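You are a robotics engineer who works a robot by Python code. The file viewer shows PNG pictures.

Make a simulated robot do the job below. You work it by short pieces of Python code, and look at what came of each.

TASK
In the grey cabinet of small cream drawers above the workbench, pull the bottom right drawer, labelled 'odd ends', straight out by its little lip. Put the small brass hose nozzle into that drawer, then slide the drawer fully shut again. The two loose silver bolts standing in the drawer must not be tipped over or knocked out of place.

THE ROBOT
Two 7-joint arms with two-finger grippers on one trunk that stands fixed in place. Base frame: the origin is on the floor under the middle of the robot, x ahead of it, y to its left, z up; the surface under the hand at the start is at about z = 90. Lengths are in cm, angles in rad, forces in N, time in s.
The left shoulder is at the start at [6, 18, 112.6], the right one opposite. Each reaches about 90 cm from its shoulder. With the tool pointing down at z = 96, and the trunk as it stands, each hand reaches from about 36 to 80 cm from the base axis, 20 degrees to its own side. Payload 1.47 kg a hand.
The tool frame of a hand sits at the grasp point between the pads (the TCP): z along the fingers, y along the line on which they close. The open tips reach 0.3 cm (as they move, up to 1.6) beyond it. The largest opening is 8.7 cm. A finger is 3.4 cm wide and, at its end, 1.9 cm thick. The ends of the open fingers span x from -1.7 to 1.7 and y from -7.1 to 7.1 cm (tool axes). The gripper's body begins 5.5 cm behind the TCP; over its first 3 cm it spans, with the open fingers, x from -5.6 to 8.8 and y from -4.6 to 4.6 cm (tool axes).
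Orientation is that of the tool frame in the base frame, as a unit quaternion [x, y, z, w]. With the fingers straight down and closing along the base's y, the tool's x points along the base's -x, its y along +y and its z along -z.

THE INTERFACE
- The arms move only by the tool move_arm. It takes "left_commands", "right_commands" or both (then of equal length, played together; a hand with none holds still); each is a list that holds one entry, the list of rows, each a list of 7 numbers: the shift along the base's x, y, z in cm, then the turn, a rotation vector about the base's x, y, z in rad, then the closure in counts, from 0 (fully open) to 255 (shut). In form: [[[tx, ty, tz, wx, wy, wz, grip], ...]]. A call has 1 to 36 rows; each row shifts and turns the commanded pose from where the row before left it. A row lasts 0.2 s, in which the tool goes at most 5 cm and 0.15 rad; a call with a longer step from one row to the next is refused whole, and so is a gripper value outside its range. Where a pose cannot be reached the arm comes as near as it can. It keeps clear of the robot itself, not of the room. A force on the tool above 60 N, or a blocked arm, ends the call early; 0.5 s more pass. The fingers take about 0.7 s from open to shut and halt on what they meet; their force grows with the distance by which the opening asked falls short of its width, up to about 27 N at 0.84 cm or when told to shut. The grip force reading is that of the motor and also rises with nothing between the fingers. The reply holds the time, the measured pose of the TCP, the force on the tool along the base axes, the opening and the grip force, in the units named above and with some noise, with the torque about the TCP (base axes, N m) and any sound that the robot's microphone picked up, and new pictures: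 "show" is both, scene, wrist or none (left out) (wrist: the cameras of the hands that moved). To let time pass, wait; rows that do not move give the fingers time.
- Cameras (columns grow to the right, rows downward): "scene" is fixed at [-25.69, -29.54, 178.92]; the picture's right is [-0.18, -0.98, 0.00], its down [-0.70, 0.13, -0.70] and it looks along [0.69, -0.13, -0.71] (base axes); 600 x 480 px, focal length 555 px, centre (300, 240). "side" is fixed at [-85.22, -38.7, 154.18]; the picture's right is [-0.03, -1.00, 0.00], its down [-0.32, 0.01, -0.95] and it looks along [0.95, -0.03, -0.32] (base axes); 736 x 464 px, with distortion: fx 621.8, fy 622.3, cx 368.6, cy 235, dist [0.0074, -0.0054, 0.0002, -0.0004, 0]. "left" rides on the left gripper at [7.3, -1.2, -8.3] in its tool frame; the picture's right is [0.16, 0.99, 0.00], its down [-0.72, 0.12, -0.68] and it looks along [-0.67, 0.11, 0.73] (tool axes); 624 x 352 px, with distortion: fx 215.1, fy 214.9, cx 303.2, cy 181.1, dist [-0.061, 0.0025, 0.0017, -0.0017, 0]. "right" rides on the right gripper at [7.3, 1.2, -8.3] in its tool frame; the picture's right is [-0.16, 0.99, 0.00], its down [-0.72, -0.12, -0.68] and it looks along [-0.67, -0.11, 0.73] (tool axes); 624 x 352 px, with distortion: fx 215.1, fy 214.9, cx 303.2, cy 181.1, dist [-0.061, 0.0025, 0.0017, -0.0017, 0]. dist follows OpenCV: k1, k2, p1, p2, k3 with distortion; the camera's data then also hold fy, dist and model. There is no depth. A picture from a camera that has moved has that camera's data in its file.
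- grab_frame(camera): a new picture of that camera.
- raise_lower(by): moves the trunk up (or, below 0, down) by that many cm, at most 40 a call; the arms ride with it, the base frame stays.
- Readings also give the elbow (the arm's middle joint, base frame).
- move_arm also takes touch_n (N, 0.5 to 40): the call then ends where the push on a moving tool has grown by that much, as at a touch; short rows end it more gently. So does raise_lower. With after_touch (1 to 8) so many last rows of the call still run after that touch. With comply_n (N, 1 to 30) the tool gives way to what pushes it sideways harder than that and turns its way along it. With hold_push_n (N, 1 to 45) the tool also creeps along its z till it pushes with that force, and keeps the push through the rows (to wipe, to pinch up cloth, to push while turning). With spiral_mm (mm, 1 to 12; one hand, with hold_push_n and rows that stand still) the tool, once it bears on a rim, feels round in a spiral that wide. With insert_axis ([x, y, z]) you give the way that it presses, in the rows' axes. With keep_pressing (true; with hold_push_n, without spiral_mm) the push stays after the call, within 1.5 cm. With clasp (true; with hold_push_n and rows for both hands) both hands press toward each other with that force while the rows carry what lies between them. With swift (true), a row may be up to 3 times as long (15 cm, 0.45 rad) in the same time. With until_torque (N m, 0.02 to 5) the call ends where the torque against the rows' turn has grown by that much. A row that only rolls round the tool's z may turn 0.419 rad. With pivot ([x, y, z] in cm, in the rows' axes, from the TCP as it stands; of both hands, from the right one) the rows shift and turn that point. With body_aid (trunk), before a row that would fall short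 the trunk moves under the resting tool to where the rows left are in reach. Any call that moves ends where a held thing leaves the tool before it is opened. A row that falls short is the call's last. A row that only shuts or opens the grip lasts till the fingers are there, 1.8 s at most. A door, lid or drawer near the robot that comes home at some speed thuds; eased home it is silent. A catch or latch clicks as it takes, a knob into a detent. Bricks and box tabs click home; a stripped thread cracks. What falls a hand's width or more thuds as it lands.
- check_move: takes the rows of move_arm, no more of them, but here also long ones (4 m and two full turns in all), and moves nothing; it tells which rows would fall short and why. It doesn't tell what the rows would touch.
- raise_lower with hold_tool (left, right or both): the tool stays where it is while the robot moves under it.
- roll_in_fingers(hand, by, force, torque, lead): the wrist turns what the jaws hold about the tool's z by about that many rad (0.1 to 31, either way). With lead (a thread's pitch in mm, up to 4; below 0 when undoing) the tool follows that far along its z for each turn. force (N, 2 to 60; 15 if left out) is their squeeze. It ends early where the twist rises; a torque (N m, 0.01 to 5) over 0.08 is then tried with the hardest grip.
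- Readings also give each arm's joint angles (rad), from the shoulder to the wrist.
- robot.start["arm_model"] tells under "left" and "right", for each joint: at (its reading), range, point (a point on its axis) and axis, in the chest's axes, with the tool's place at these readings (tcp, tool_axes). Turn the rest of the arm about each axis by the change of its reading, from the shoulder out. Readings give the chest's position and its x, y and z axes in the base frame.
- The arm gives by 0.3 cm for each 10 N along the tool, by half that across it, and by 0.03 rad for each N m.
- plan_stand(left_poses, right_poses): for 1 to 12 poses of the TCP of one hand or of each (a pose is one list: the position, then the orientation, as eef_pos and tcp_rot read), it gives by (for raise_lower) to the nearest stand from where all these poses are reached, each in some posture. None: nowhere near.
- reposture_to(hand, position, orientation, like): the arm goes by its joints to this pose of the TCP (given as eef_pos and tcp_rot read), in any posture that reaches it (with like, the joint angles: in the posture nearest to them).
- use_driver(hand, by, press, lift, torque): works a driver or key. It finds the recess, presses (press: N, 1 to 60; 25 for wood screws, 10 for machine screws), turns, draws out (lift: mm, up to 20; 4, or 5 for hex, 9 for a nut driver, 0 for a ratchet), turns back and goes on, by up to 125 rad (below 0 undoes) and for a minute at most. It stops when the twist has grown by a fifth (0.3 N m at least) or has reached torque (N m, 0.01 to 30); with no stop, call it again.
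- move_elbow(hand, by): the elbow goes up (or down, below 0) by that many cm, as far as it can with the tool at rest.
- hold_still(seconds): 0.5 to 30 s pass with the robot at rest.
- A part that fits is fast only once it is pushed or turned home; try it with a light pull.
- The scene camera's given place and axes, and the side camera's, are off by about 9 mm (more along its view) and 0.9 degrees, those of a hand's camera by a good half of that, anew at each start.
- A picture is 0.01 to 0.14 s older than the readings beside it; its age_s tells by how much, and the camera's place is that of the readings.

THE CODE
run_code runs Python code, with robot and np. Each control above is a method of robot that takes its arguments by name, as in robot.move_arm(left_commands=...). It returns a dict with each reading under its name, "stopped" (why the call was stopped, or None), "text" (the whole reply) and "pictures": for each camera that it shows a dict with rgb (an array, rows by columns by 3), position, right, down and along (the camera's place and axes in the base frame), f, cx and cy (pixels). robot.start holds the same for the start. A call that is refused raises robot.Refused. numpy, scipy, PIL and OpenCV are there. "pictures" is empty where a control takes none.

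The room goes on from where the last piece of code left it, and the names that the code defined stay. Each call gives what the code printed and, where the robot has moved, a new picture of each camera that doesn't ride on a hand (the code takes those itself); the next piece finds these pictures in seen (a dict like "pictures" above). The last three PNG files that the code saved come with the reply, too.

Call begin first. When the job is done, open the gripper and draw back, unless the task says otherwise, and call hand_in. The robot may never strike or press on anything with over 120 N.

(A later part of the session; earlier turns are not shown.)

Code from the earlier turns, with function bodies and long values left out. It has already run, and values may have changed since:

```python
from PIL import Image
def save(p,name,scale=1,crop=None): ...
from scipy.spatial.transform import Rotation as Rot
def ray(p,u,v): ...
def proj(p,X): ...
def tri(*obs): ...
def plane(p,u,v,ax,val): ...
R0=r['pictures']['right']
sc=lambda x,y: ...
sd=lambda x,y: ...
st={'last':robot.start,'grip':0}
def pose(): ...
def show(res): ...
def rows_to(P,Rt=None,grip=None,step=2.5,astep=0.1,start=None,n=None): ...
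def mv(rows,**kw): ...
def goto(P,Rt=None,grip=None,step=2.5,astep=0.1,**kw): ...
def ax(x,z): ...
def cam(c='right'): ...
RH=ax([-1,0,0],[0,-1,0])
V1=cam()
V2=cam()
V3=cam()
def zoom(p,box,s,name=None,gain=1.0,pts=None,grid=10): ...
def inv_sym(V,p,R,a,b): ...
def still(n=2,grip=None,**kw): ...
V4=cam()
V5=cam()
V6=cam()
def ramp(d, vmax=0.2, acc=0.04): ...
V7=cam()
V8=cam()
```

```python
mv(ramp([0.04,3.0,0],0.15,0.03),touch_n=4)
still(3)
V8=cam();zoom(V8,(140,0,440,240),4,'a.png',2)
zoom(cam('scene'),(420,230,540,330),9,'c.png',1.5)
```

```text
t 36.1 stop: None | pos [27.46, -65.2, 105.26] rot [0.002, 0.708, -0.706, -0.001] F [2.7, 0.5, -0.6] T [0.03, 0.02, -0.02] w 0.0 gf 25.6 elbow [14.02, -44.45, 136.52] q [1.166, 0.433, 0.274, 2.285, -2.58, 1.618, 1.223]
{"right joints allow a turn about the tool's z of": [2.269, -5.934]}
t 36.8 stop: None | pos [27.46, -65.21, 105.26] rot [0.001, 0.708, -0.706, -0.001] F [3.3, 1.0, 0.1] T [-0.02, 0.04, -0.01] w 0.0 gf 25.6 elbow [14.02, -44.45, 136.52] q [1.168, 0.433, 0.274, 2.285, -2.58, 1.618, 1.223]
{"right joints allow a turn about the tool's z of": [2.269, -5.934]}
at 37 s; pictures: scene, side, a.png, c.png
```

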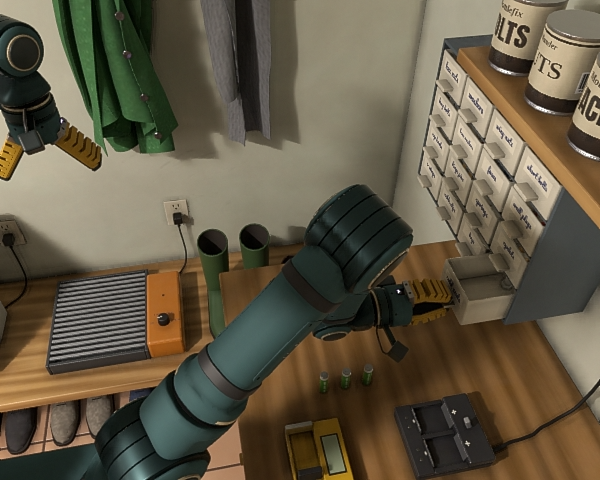

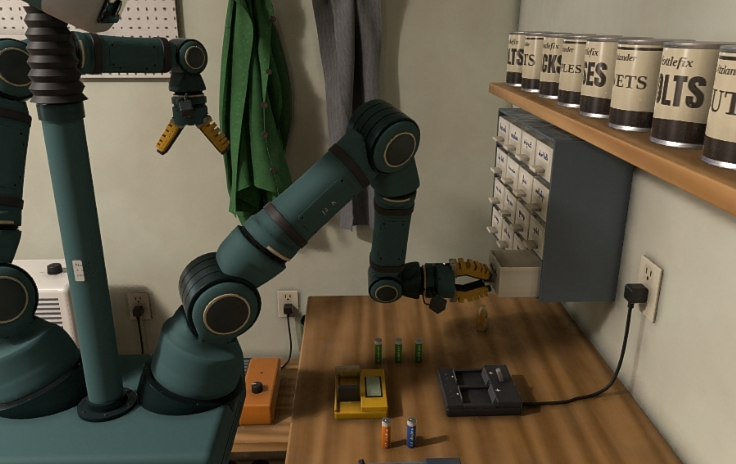

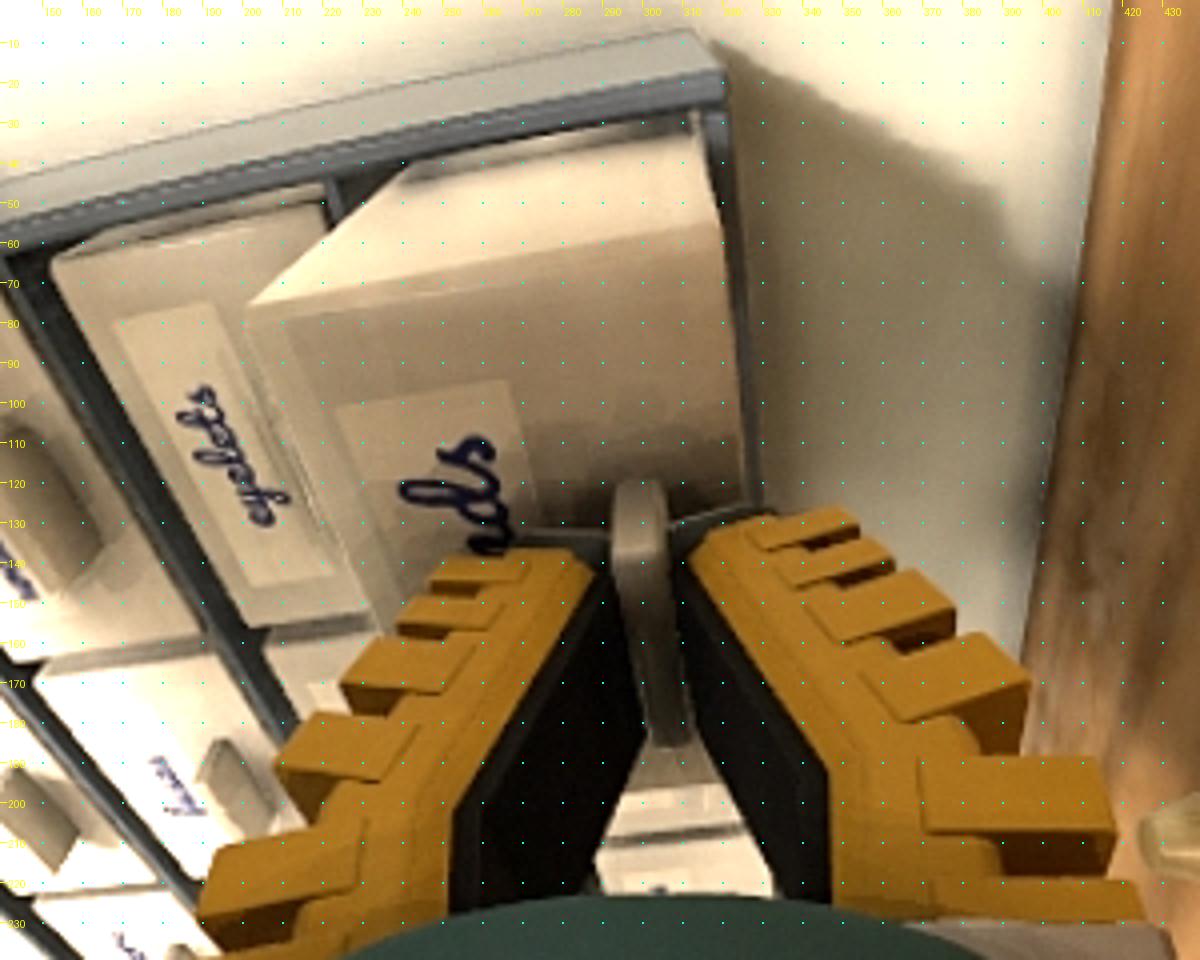

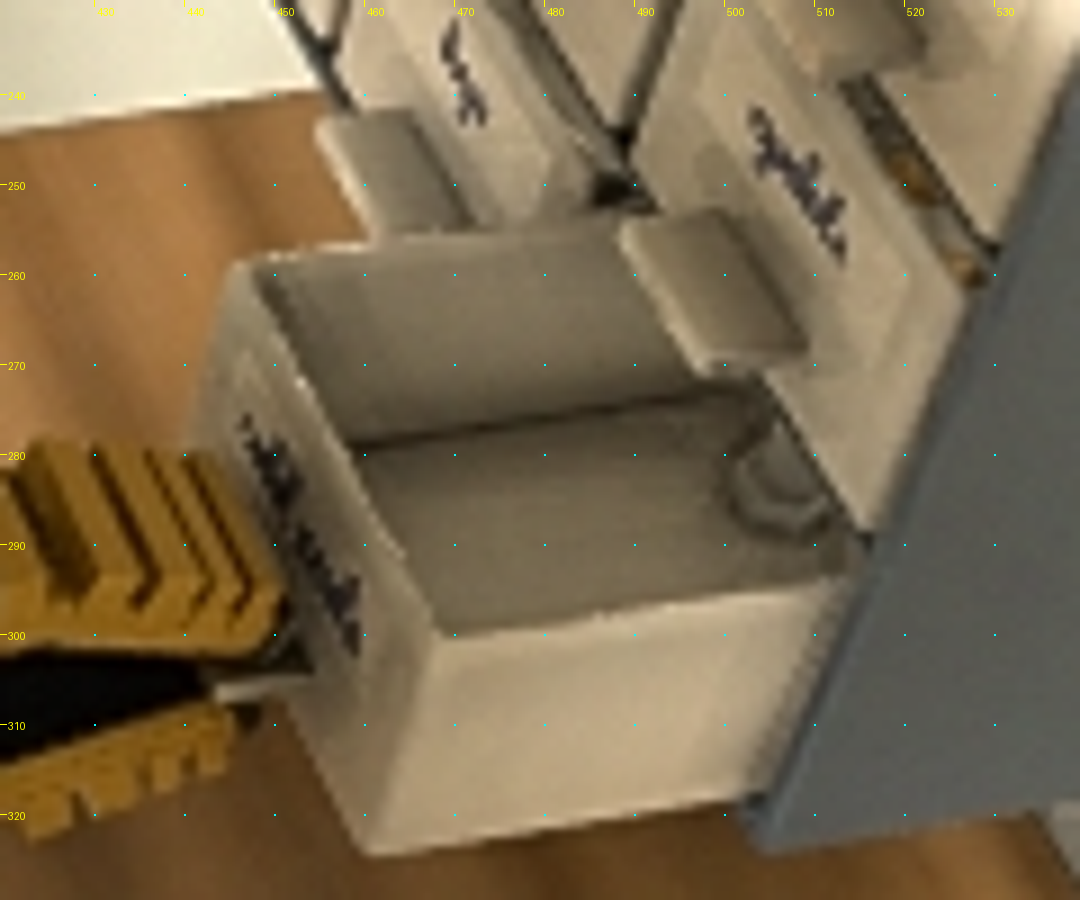

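```python
mv(ramp([0.0,1.7,0],0.1,0.025),touch_n=3)
still(3)
zoom(cam('scene'),(420,230,540,330),9,'c.png',1.5)
zoom(cam('side'),(450,220,570,320),9,'b.png',1.5)
```

```text
t 41.1 stop: None | pos [27.54, -63.59, 105.37] rot [0.001, 0.708, -0.706, -0.001] F [2.4, -1.0, 0.4] T [-0.02, 0.01, 0.05] w 0.0 gf 25.7 elbow [14.57, -44.31, 136.74] q [1.148, 0.429, 0.279, 2.323, -2.559, 1.656, 1.236]
{"right joints allow a turn about the tool's z of": [2.269, -5.934]}
t 41.8 stop: None | pos [27.54, -63.57, 105.37] rot [0.001, 0.708, -0.706, -0.001] F [1.3, -1.2, -0.3] T [-0.03, -0.02, 0.02] w 0.0 gf 25.8 elbow [14.57, -44.31, 136.74] q [1.148, 0.429, 0.279, 2.325, -2.559, 1.656, 1.236]
{"right joints allow a turn about the tool's z of": [2.269, -5.934]}
at 42 s; pictures: scene, side, c.png, b.png
```

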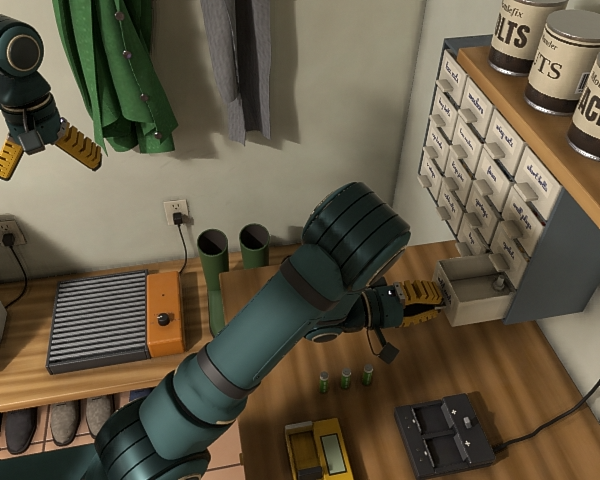

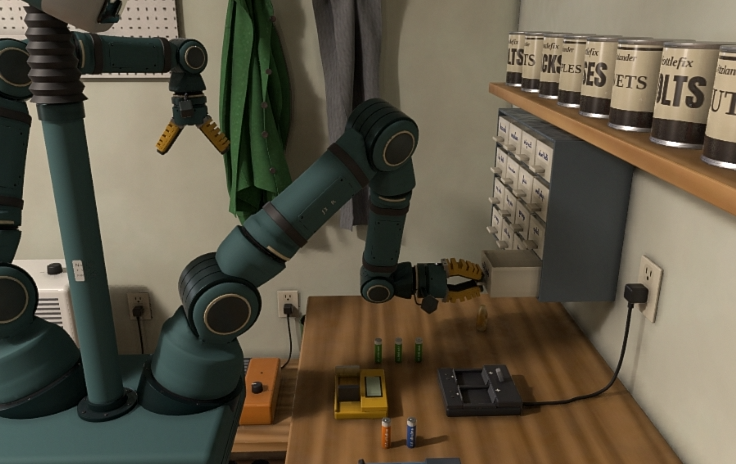

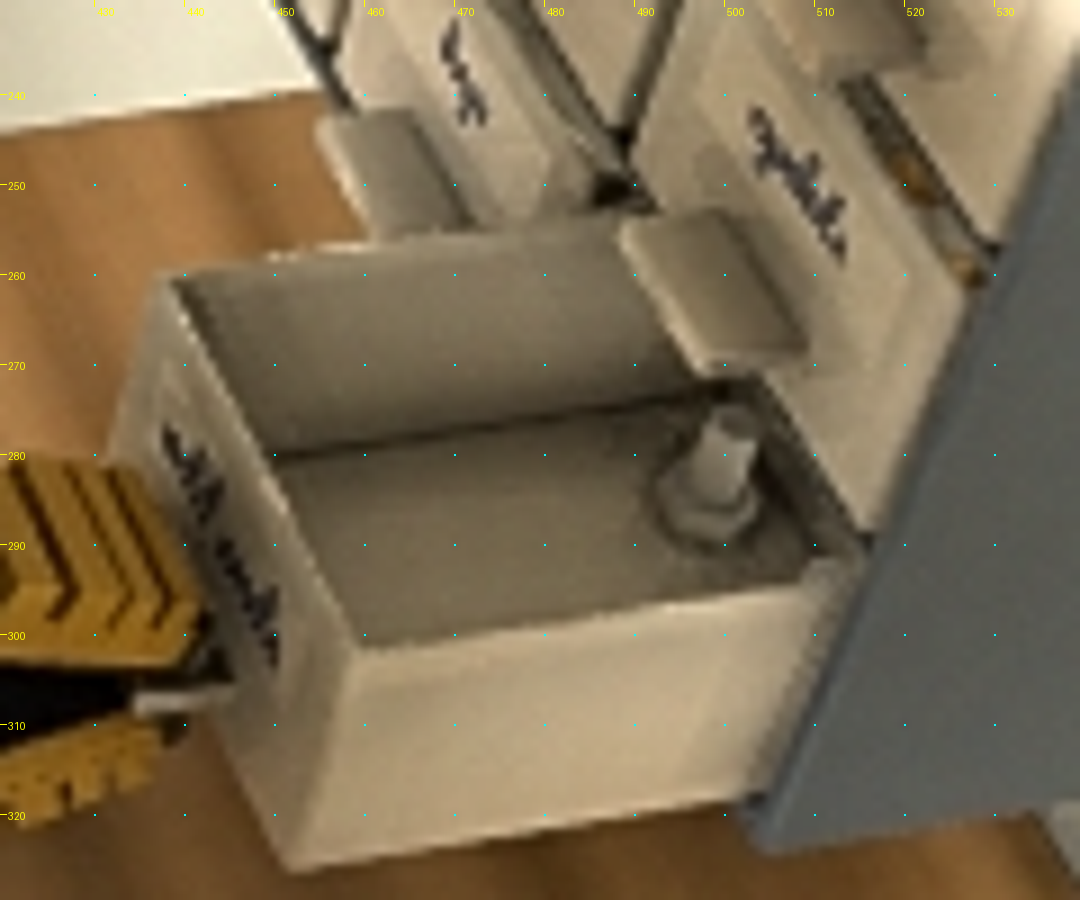

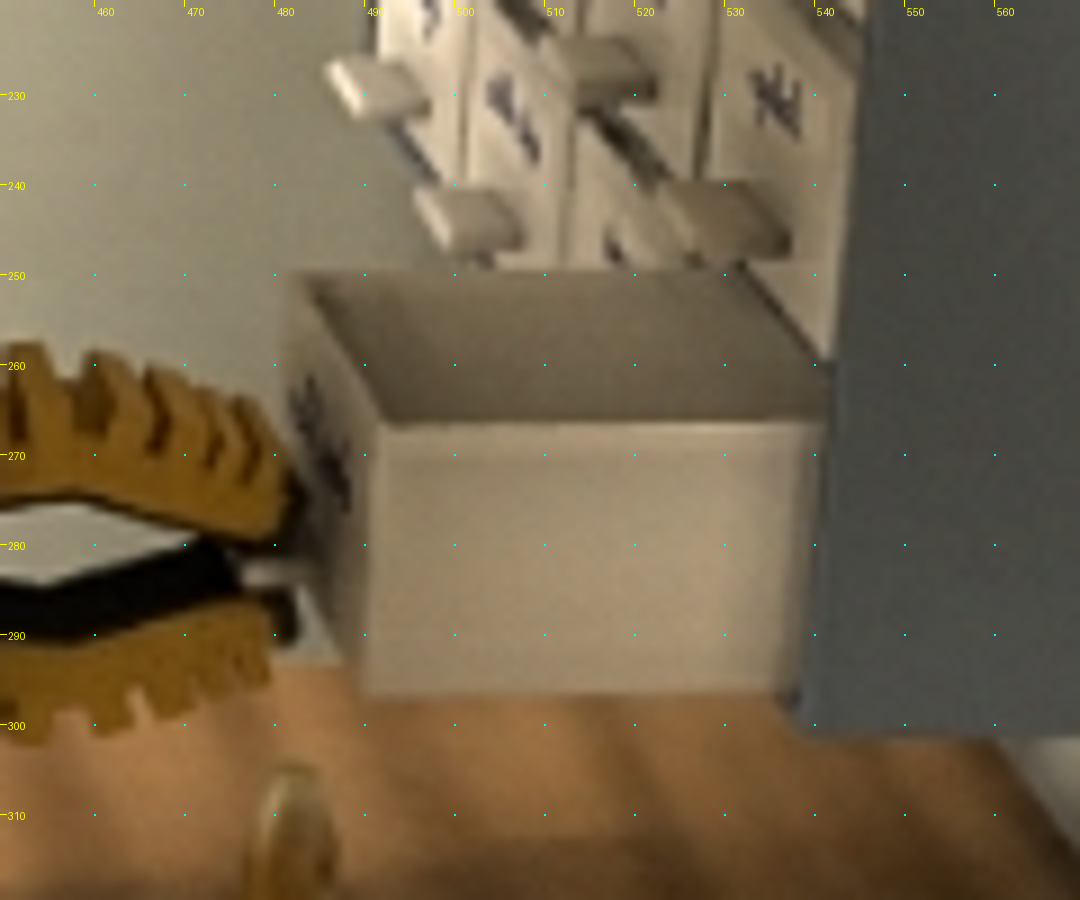

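```python
still(4,grip=240)
A=cam();
still(3,grip=225)
B=cam()
im=Image.new('RGB',(1200,800));im.paste(zoom(A,(200,40,350,240),4,None,2),(0,0));im.paste(zoom(B,(200,40,350,240),4,None,2),(600,0));im.save('a.png')
zoom(cam('side'),(450,220,570,320),9,'b.png',1.5)
```

```text
t 42.8 stop: None | pos [27.46, -63.58, 105.25] rot [0.002, 0.708, -0.706, -0.001] F [0.0, 0.4, -0.7] T [-0.01, 0.01, 0.03] w 0.72 gf 5.8 elbow [14.57, -44.31, 136.74] q [1.15, 0.429, 0.279, 2.327, -2.559, 1.656, 1.236]
{"right joints allow a turn about the tool's z of": [2.269, -5.934]}
t 43.6 stop: None | pos [27.47, -63.58, 105.24] rot [0.002, 0.708, -0.706, -0.001] F [0.7, 0.1, 0.0] T [0.03, 0.0, -0.02] w 1.22 gf 5.5 elbow [14.57, -44.31, 136.74] q [1.15, 0.429, 0.279, 2.327, -2.559, 1.656, 1.236]
{"right joints allow a turn about the tool's z of": [2.269, -5.934]}
at 44 s; pictures: scene, side, a.png, b.png
```

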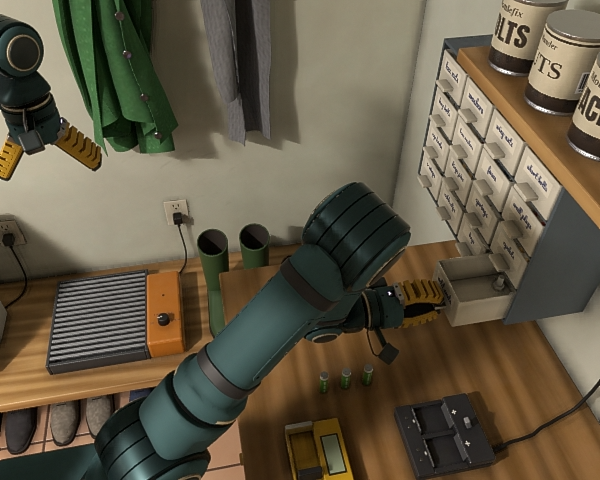

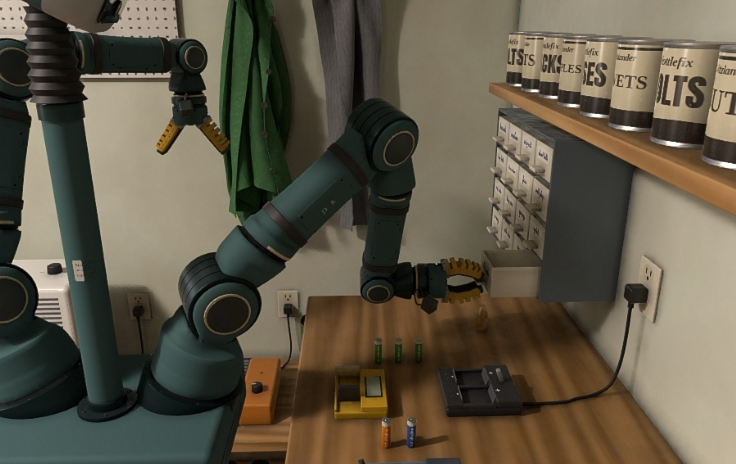

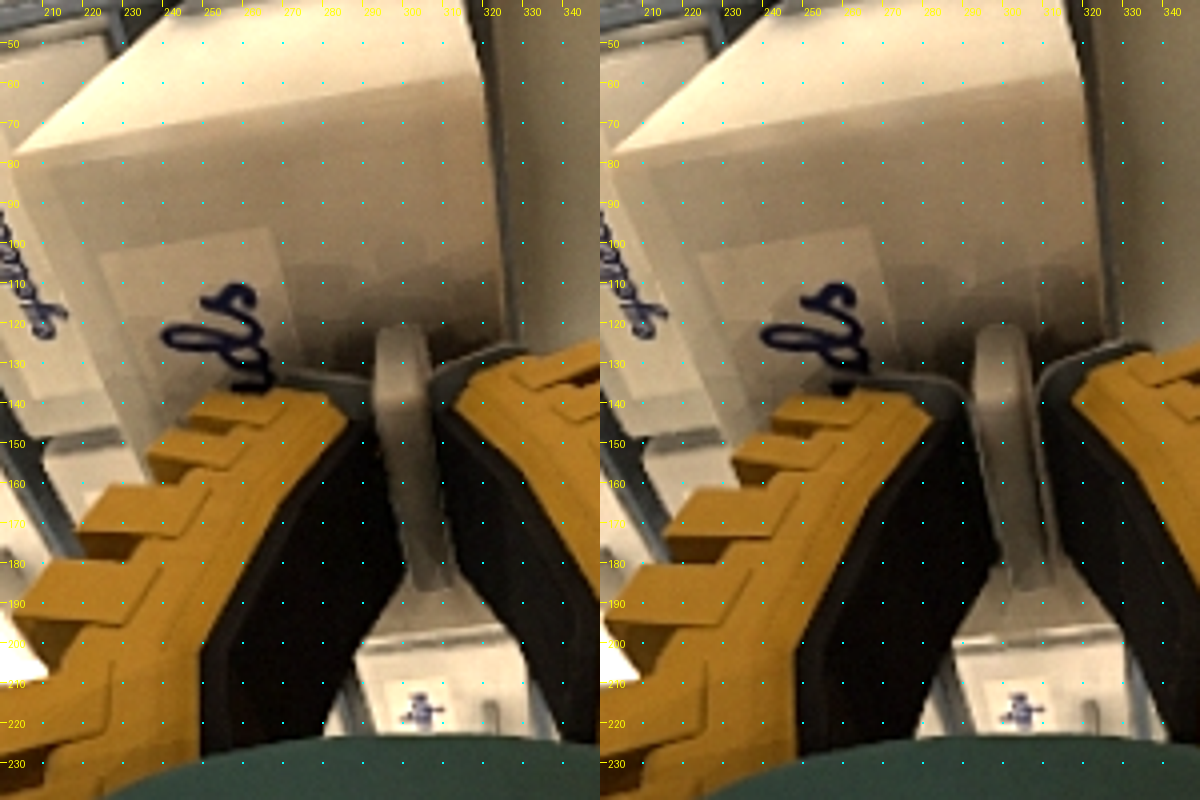

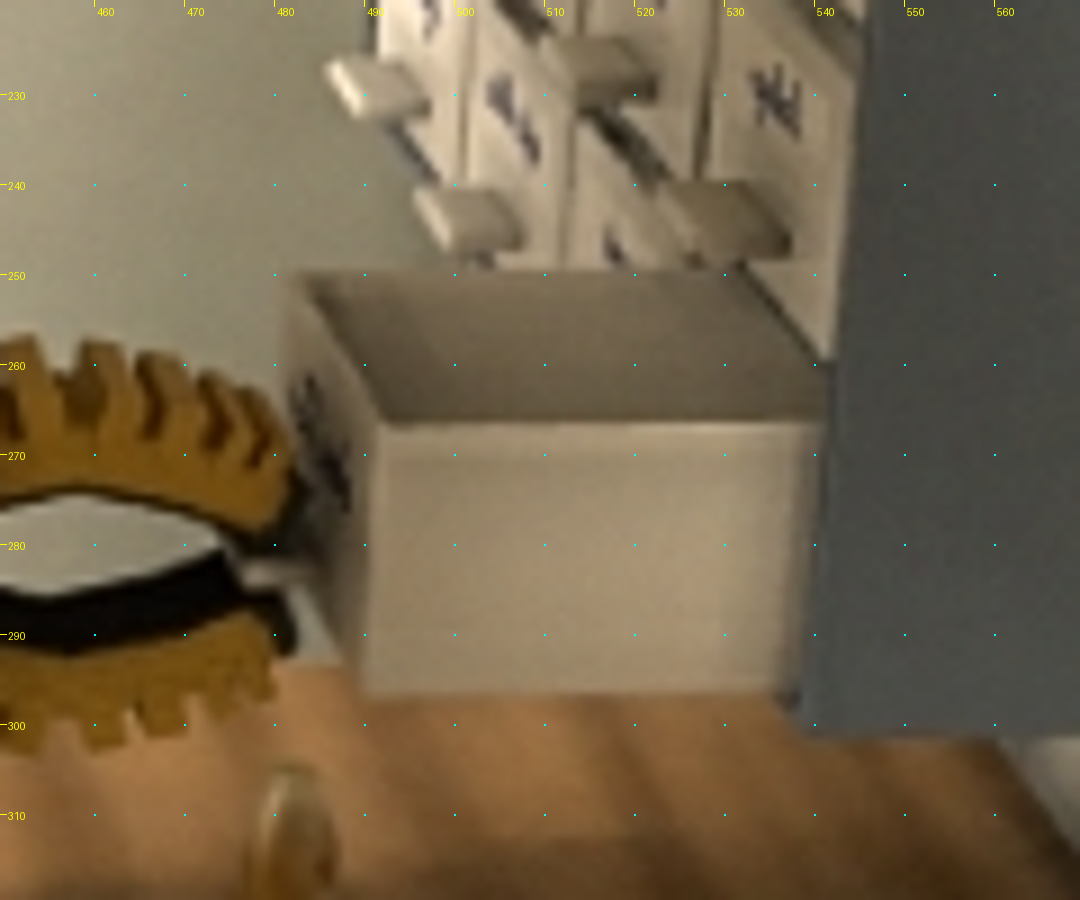

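```python
still(2,grip=200)
mv(ramp([0,5.5,0],0.8,0.2))
def RT(theta,yaw=0):
    # hand leaning by theta toward +y (turned by yaw about z), camera on the leaning side
    t=np.radians(theta)
    return Rot.from_euler('z',yaw,degrees=True)*ax([0,np.cos(t),-np.sin(t)],[0,-np.sin(t),-np.cos(t)])
p,R=pose()
r1=rows_to([28,-57,118],RH)
r2=rows_to([28,-59,118],RT(20),start=(np.array([28,-57,118.]),RH))
print(len(r1),len(r2),robot.check_move(right_commands=[r1+r2])['text'])
```

```text
t 44.6 stop: None | pos [27.47, -63.58, 105.24] rot [0.002, 0.708, -0.706, -0.001] F [-0.7, -0.1, -0.2] T [0.04, -0.01, 0.02] w 2.09 gf 4.9 elbow [14.57, -44.31, 136.74] q [1.15, 0.429, 0.279, 2.327, -2.559, 1.656, 1.236]
{"right joints allow a turn about the tool's z of": [2.269, -5.934]}
t 46.9 stop: None | pos [27.43, -57.87, 105.43] rot [0.002, 0.708, -0.706, -0.001] F [-0.1, 0.6, 0.2] T [0.01, 0.0, 0.02] w 2.09 gf 4.5 elbow [15.5, -43.88, 136.53] q [1.107, 0.436, 0.346, 2.454, -2.466, 1.806, 1.271]
{"right joints allow a turn about the tool's z of": [2.094, -4.538]}
6 20 every row is in reach
at 47 s; pictures: scene, side
```

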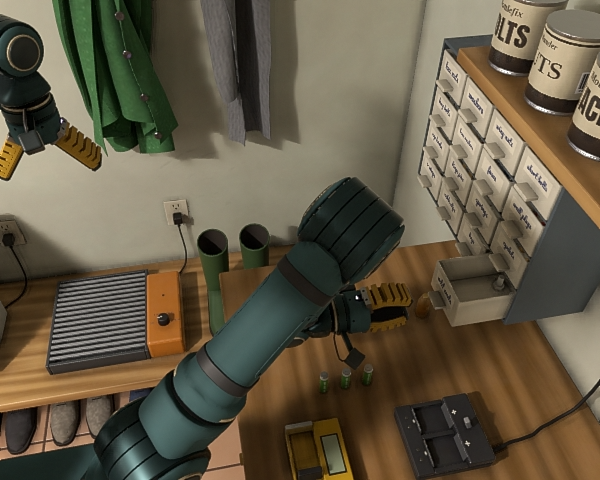

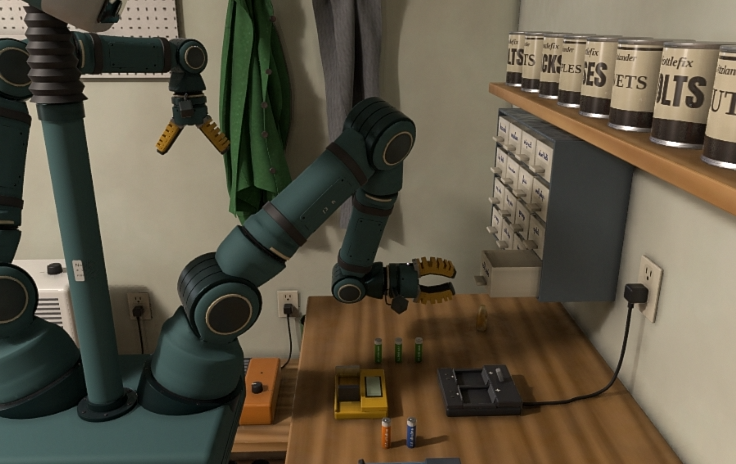

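```python
mv(r1+r2);still(2)
W1=cam();save(W1,'a.png',2)
goto([27.5,-64,117],RT(25),step=1.5);still(2)
W2=cam();save(W2,'b.png',2)
```

```text
t 52.7 stop: None | pos [28.04, -59.28, 117.95] rot [0.697, 0.696, -0.123, 0.124] F [0.3, -0.1, 0.0] T [-0.02, -0.02, 0.02] w 2.09 gf 4.8 elbow [5.98, -29.52, 147.14] q [1.025, -0.122, 0.166, 1.881, -0.546, 0.895, 0.96]
{"right joints allow a turn about the tool's z of": [2.094, -4.014]}
t 53.2 stop: None | pos [27.99, -59.27, 117.93] rot [0.697, 0.696, -0.123, 0.123] F [-0.3, -0.9, 0.4] T [0.02, -0.02, 0.0] w 2.09 gf 4.9 elbow [6.2, -29.53, 147.43] q [1.025, -0.122, 0.166, 1.883, -0.546, 0.895, 0.96]
{"right joints allow a turn about the tool's z of": [2.094, -4.014]}
t 54.5 stop: None | pos [27.52, -63.84, 116.92] rot [0.691, 0.689, -0.154, 0.154] F [-0.1, 0.2, 0.2] T [-0.01, -0.02, -0.02] w 2.09 gf 5.3 elbow [7.08, -31.58, 146.53] q [1.052, -0.056, 0.131, 1.831, -0.634, 0.805, 0.97]
{"right joints allow a turn about the tool's z of": [1.92, -3.84]}
t 54.9 stop: None | pos [27.5, -63.82, 116.94] rot [0.691, 0.689, -0.154, 0.154] F [-0.6, 0.1, 0.0] T [-0.01, -0.04, 0.02] w 2.09 gf 5.2 elbow [7.08, -31.58, 146.53] q [1.052, -0.058, 0.131, 1.833, -0.634, 0.803, 0.97]
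{"right joints allow a turn about the tool's z of": [1.92, -3.84]}
at 55 s; pictures: scene, side, a.png, b.png
```

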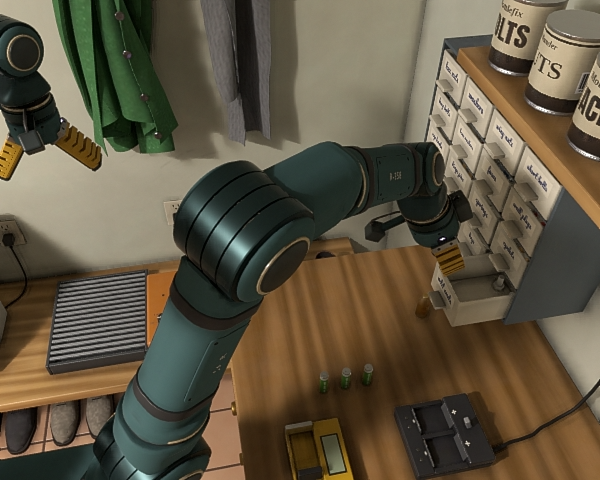

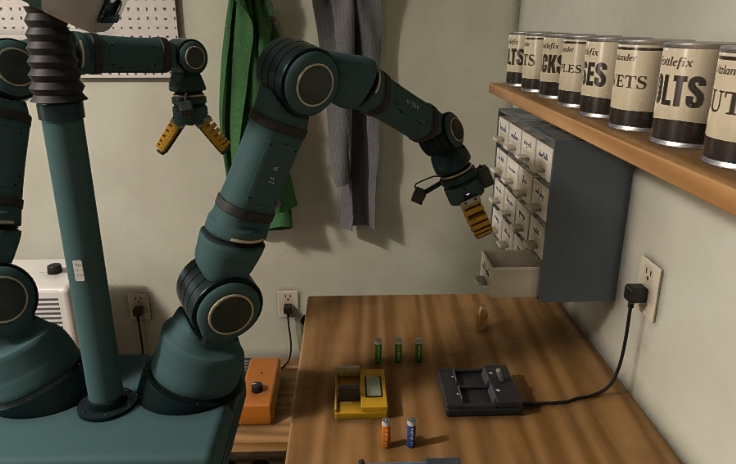

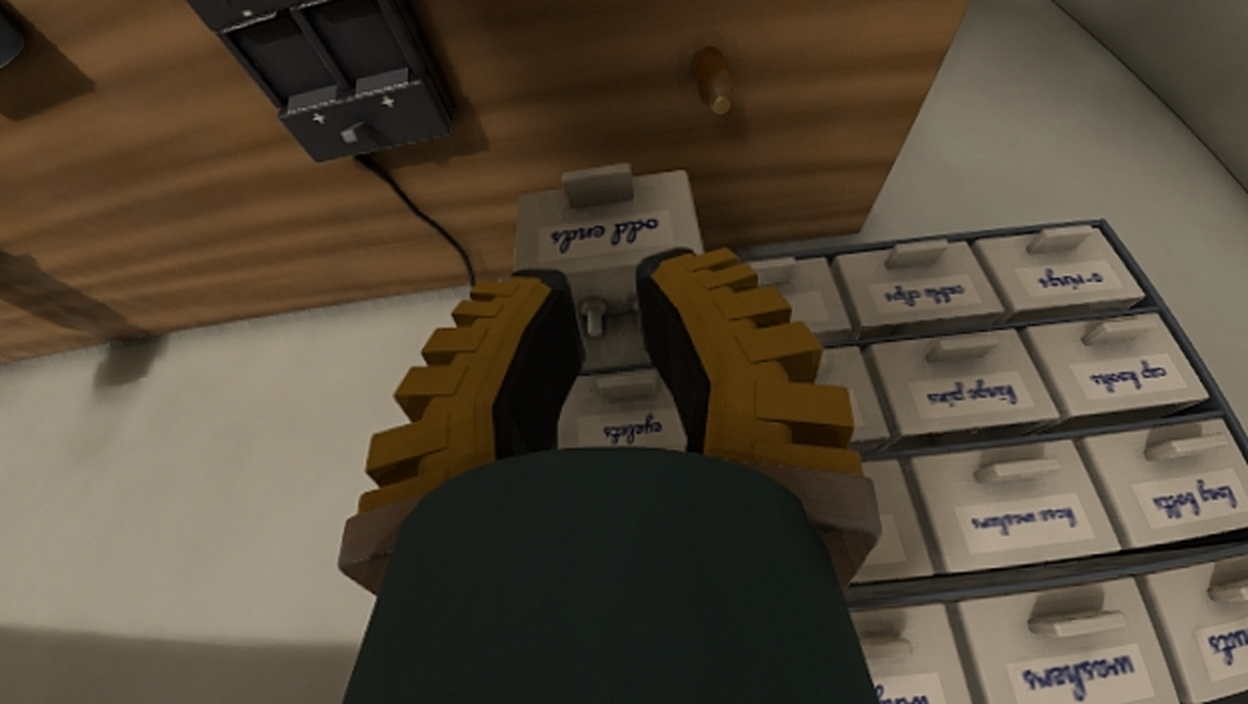

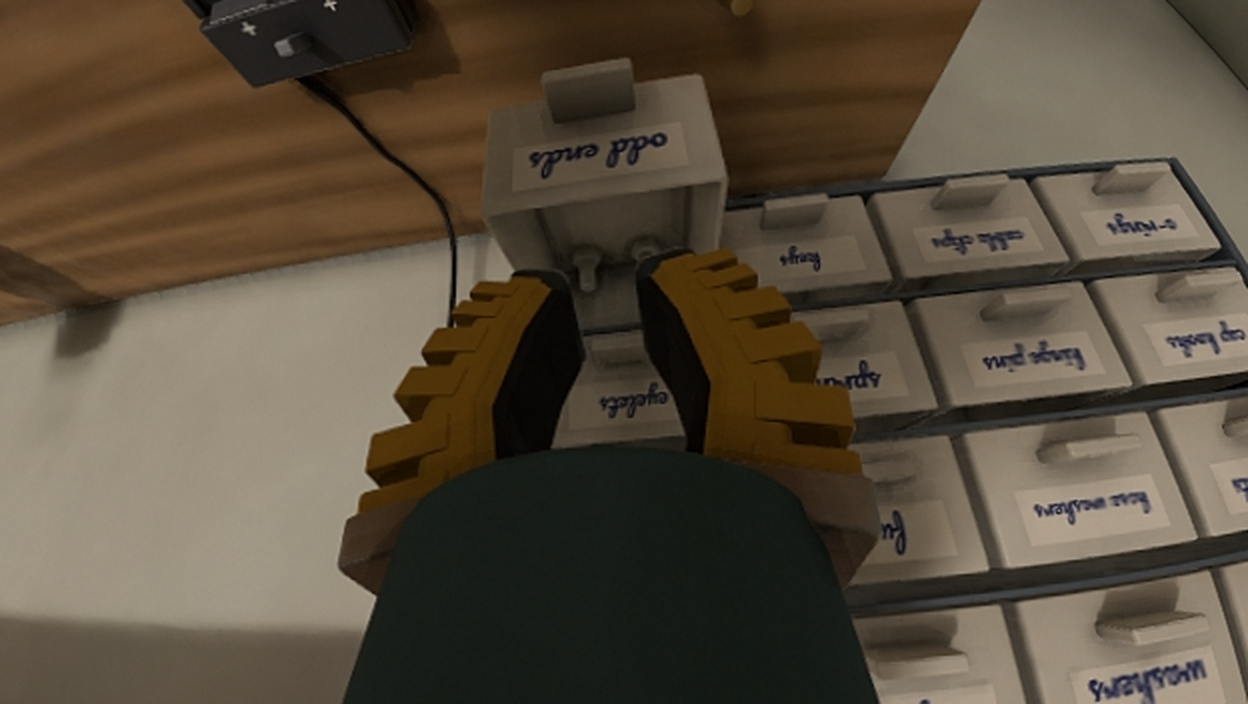

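```python
still(3,grip=60)
W3=cam()
goto([27.5,-66.5,116],RT(25),step=1.5);still(2)
W4=cam()
zoom(W3,(225,15,385,185),6,'a.png',2.0)
zoom(W4,(215,0,395,170),6,'b.png',2.0)
zoom(W1,(240,10,400,180),6,'c.png',2.0)
```

```text
t 56.3 stop: None | pos [27.5, -63.82, 116.94] rot [0.691, 0.689, -0.154, 0.154] F [-0.1, 0.7, -0.6] T [0.01, -0.01, 0.0] w 6.73 gf 2.7 elbow [7.08, -31.58, 146.53] q [1.052, -0.058, 0.131, 1.833, -0.634, 0.803, 0.97]
{"right joints allow a turn about the tool's z of": [1.92, -3.84]}
t 57.3 stop: None | pos [27.44, -66.66, 116.17] rot [0.688, 0.693, -0.153, 0.153] F [-0.8, -0.5, 0.0] T [-0.01, -0.02, -0.03] w 6.73 gf 3.2 elbow [8.26, -33.48, 145.58] q [1.066, 0.005, 0.103, 1.759, -0.607, 0.787, 0.908]
{"right joints allow a turn about the tool's z of": [2.094, -3.84]}
t 57.7 stop: None | pos [27.43, -66.65, 116.16] rot [0.688, 0.693, -0.153, 0.153] F [1.1, 0.4, -0.1] T [0.0, 0.0, 0.02] w 6.73 gf 2.9 elbow [8.26, -33.48, 145.58] q [1.066, 0.005, 0.103, 1.761, -0.607, 0.785, 0.908]
{"right joints allow a turn about the tool's z of": [2.094, -3.84]}
at 58 s; pictures: scene, side, a.png, b.png, c.png
```

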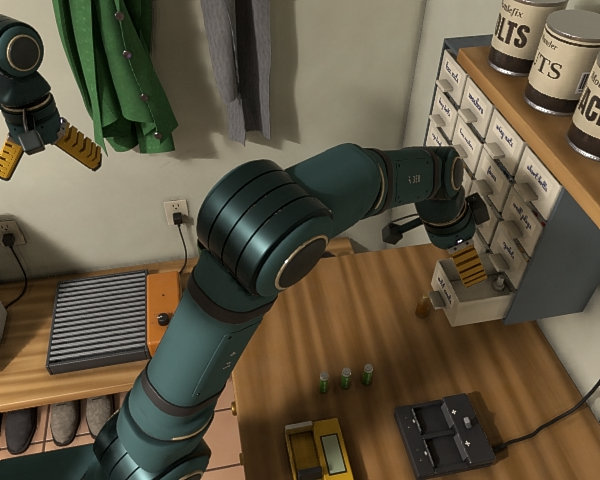

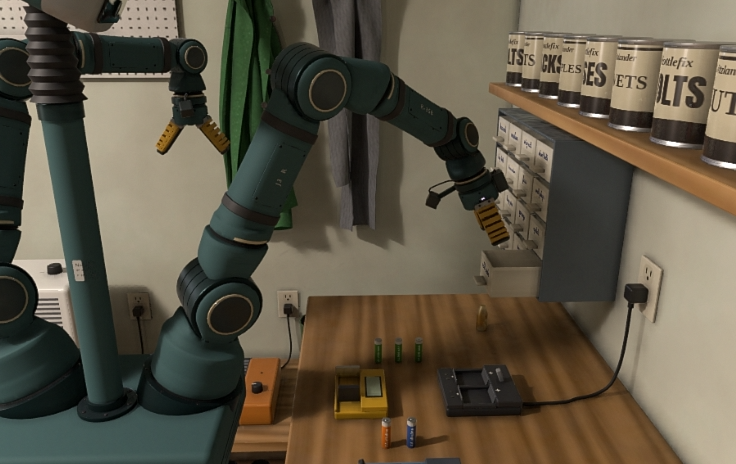

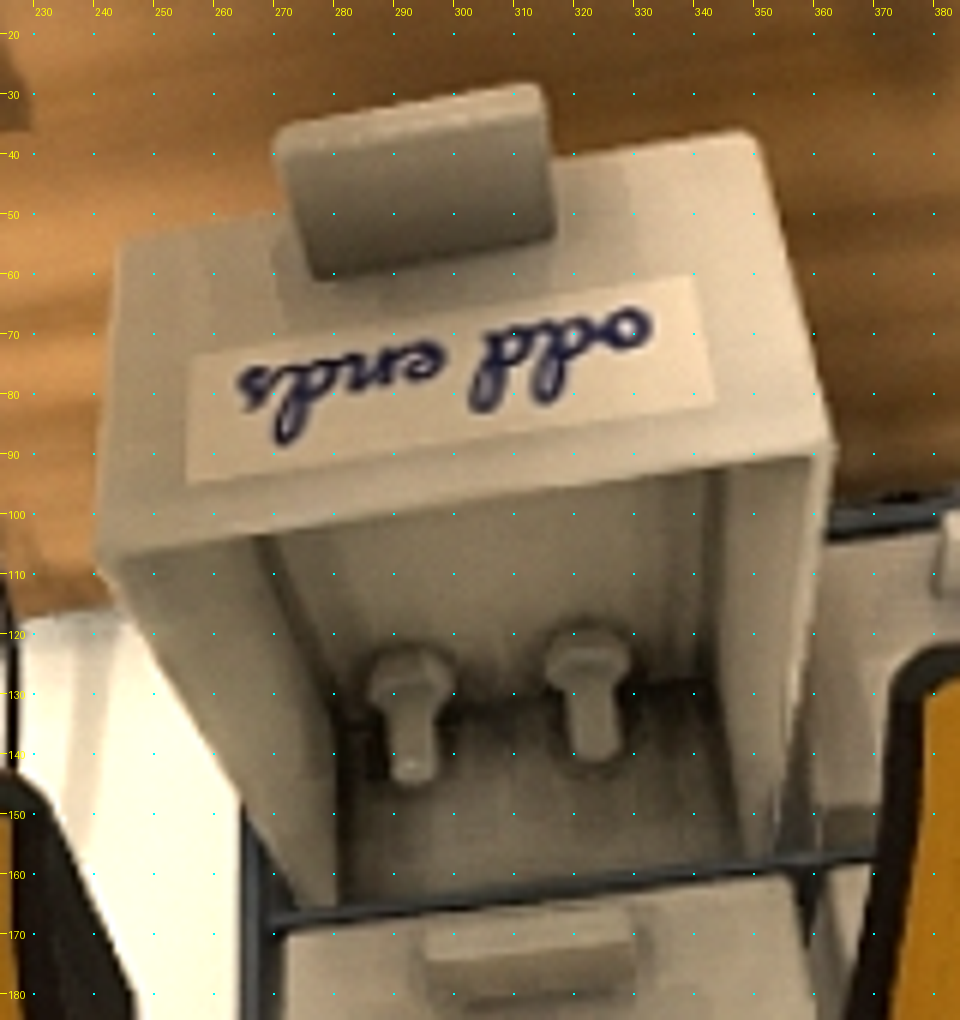

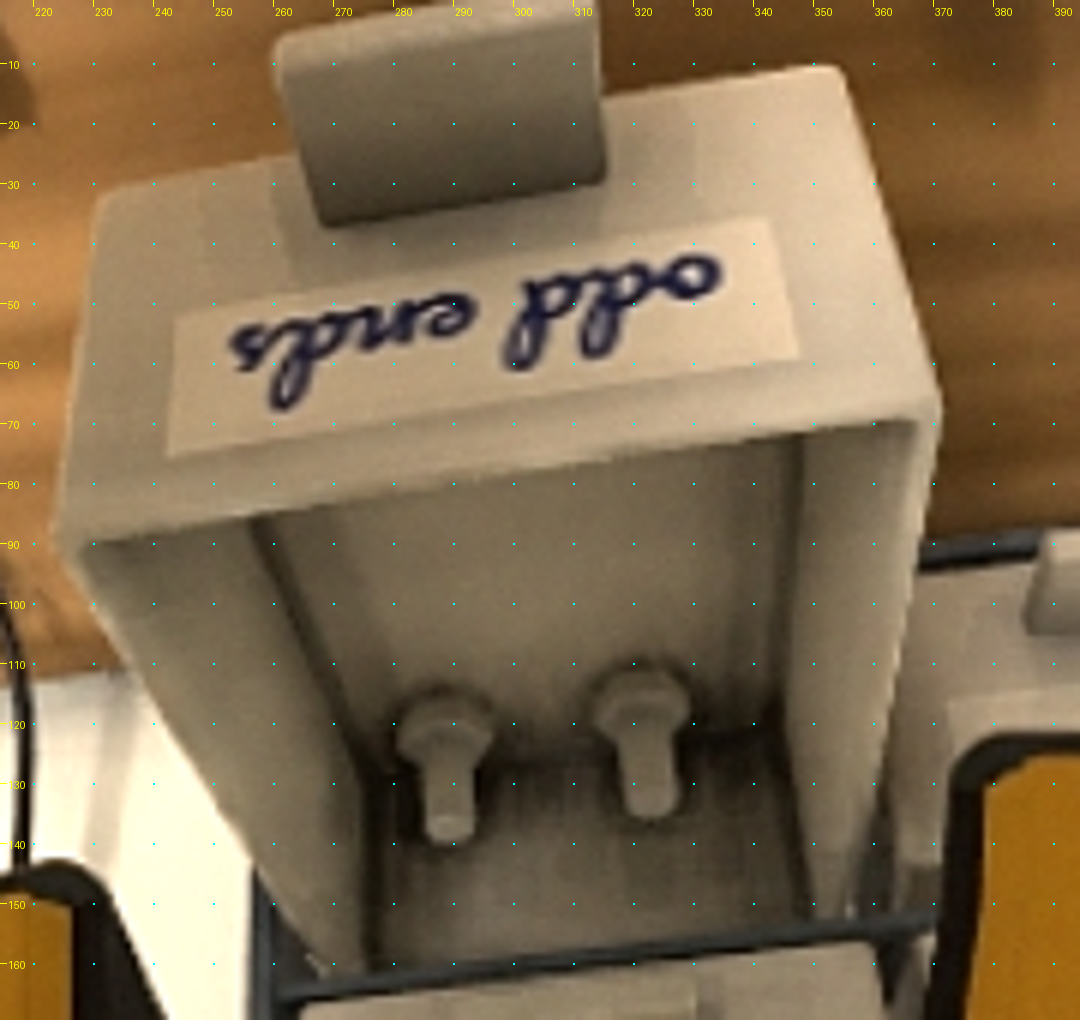

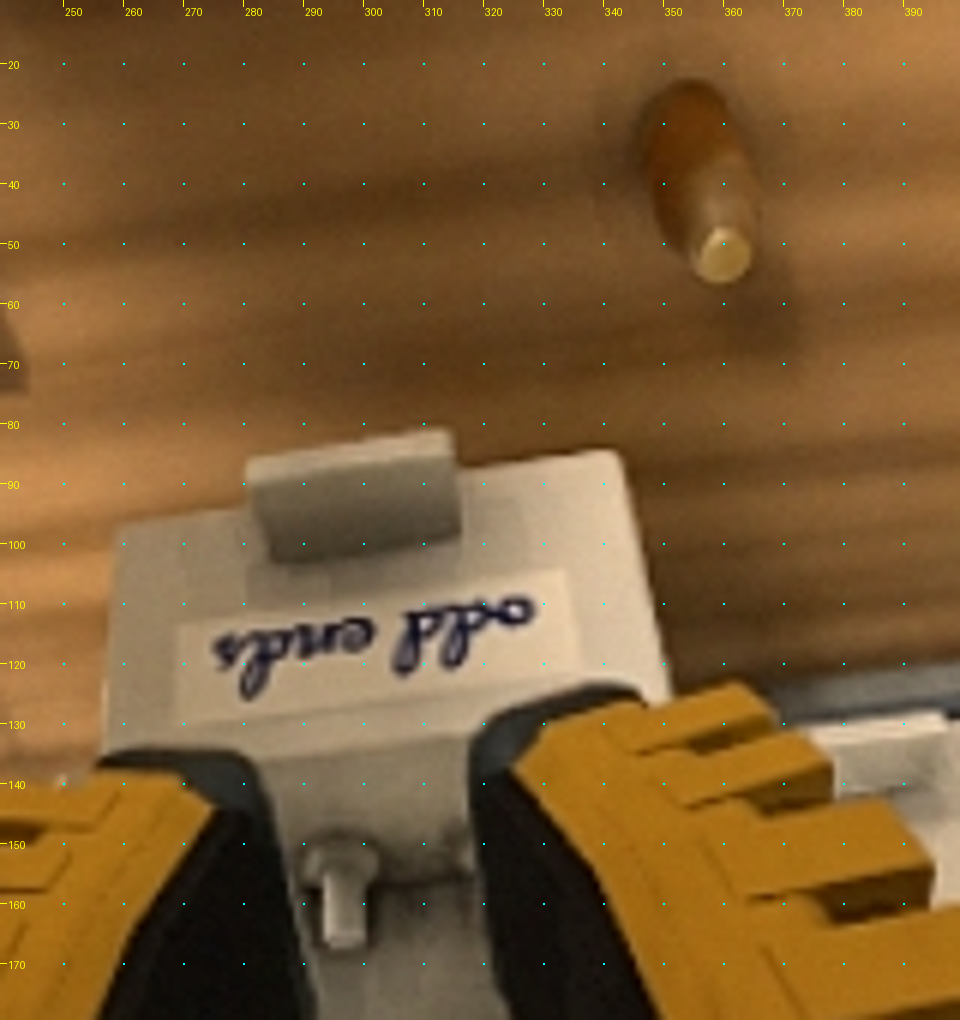

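```python
from scipy.optimize import least_squares
def corr(V,c):
    M=np.stack([V['right'],V['down'],V['along']],1)
    M2=M@Rot.from_rotvec(c[3:6]).as_matrix()
    W=dict(V);W['position']=np.array(V['position'])+M@c[:3];W['right'],W['down'],W['along']=M2.T
    return W
obs={
 'lnt':[(V2,310,71.5,0),(V3,248,61,0),(V4,228.5,97,0),(V5,223,105,0),(B,223.5,102.5,1),(W3,255.3,95,1),(W4,242,75.7,1),(W1,268.5,130.3,1)],
 'lnb':[(V2,337,67.5,0),(V3,279.3,54.7,0),(V4,269.3,89.7,0),(V5,266.7,97.3,0),(B,266.3,95.7,1),(W3,256.3,73.7,1),(W4,243.7,52,1),(W1,269,113.5,1)],
 'lft':[(V1,344.3,56.5,0),(V3,271.5,140.5,0),(W3,343.5,81.7,1),(W4,347.7,58.7,1),(W1,336,120.5,1)],
 'lfb':[(V1,366,53.3,0),(V3,296.5,137.5,0),(W3,339,60.3,1),(W4,342,35.2,1),(W1,333.5,104,1)],
 'noz':[(V1,495,115,0),(V2,467,210,0),(V3,444,223,0),(R0,178,26,0),(W1,359.8,51.8,0)],
}
names=list(obs)
X0=np.array([[24,-75.5,109],[24,-75.5,106.6],[31,-75.5,109],[31,-75.5,106.6],[35.7,-67.5,95.8]])
def resid(x):
    c=x[:6];dy=x[6];X=x[7:].reshape(-1,3);o=[]
    for n,P in zip(names,X):
        for V,u,v,k in obs[n]:
            o+=list((proj(corr(V,c),P+[0,dy*k,0])[0]-[u,v])/1.0)
    o+=list(c[:3]/0.5)+list(c[3:]/0.01)+[(dy-9.6)/0.1]
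    return np.array(o)
sol=least_squares(resid,np.r_[np.zeros(6),9.6,X0.ravel()])
C=sol.x[:6];print(C.round(4),sol.x[6]);print(sol.x[7:].reshape(-1,3).round(2));print(sol.fun.round(1))
print(np.sqrt(np.diag(np.linalg.inv(sol.jac.T@sol.jac))).round(3))
im=Image.new('RGB',(1200,1000))
for i,(V,b) in enumerate([(V1,(480,85,580,140)),(V2,(450,180,550,235)),(V3,(435,190,535,245))]): im.paste(zoom(V,b,6,None,2.5),(0,333*i))
im.paste(zoom(R0,(160,5,220,45),10,None,2.5),(600,0))
im.save('a.png')
```

```text
[ 0.1566  0.4444 -0.8908 -0.0056 -0.0026 -0.0069] 9.345117252747512
[[ 23.84 -75.07 109.03]
 [ 23.83 -75.07 106.62]
 [ 30.9  -75.08 109.02]
 [ 30.89 -75.06 106.64]
 [ 35.86 -67.6   95.42]]
[-1.2 -0.2 -0.9 -0.6  0.1 -0.2  1.8 -0.5 -0.6  1.2  0.1 -1.2 -0.2  0.
 -0.1  1.3 -0.8 -0.4 -0.6 -0.4  0.2  0.   2.1 -0.3 -1.5  0.8 -0.  -1.
  0.1  0.2 -0.   0.9  0.2  0.5  0.  -0.  -0.1 -1.4 -0.7  0.3  0.8  1.7
  0.2  0.5 -0.2 -0.4  0.1 -1.2 -0.4  0.4  0.4  1.   0.3 -0.   0.4 -0.5
 -0.4  0.4 -0.  -0.4  0.8  0.4  0.3  0.9 -1.8 -0.6 -0.3 -0.7 -2.5]
[0.158 0.07  0.1   0.003 0.004 0.004 0.068 0.084 0.14  0.085 0.083 0.145
 0.098 0.109 0.15  0.104 0.106 0.151 0.113 0.117 0.145 0.177]
at 58 s; pictures: a.png
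```

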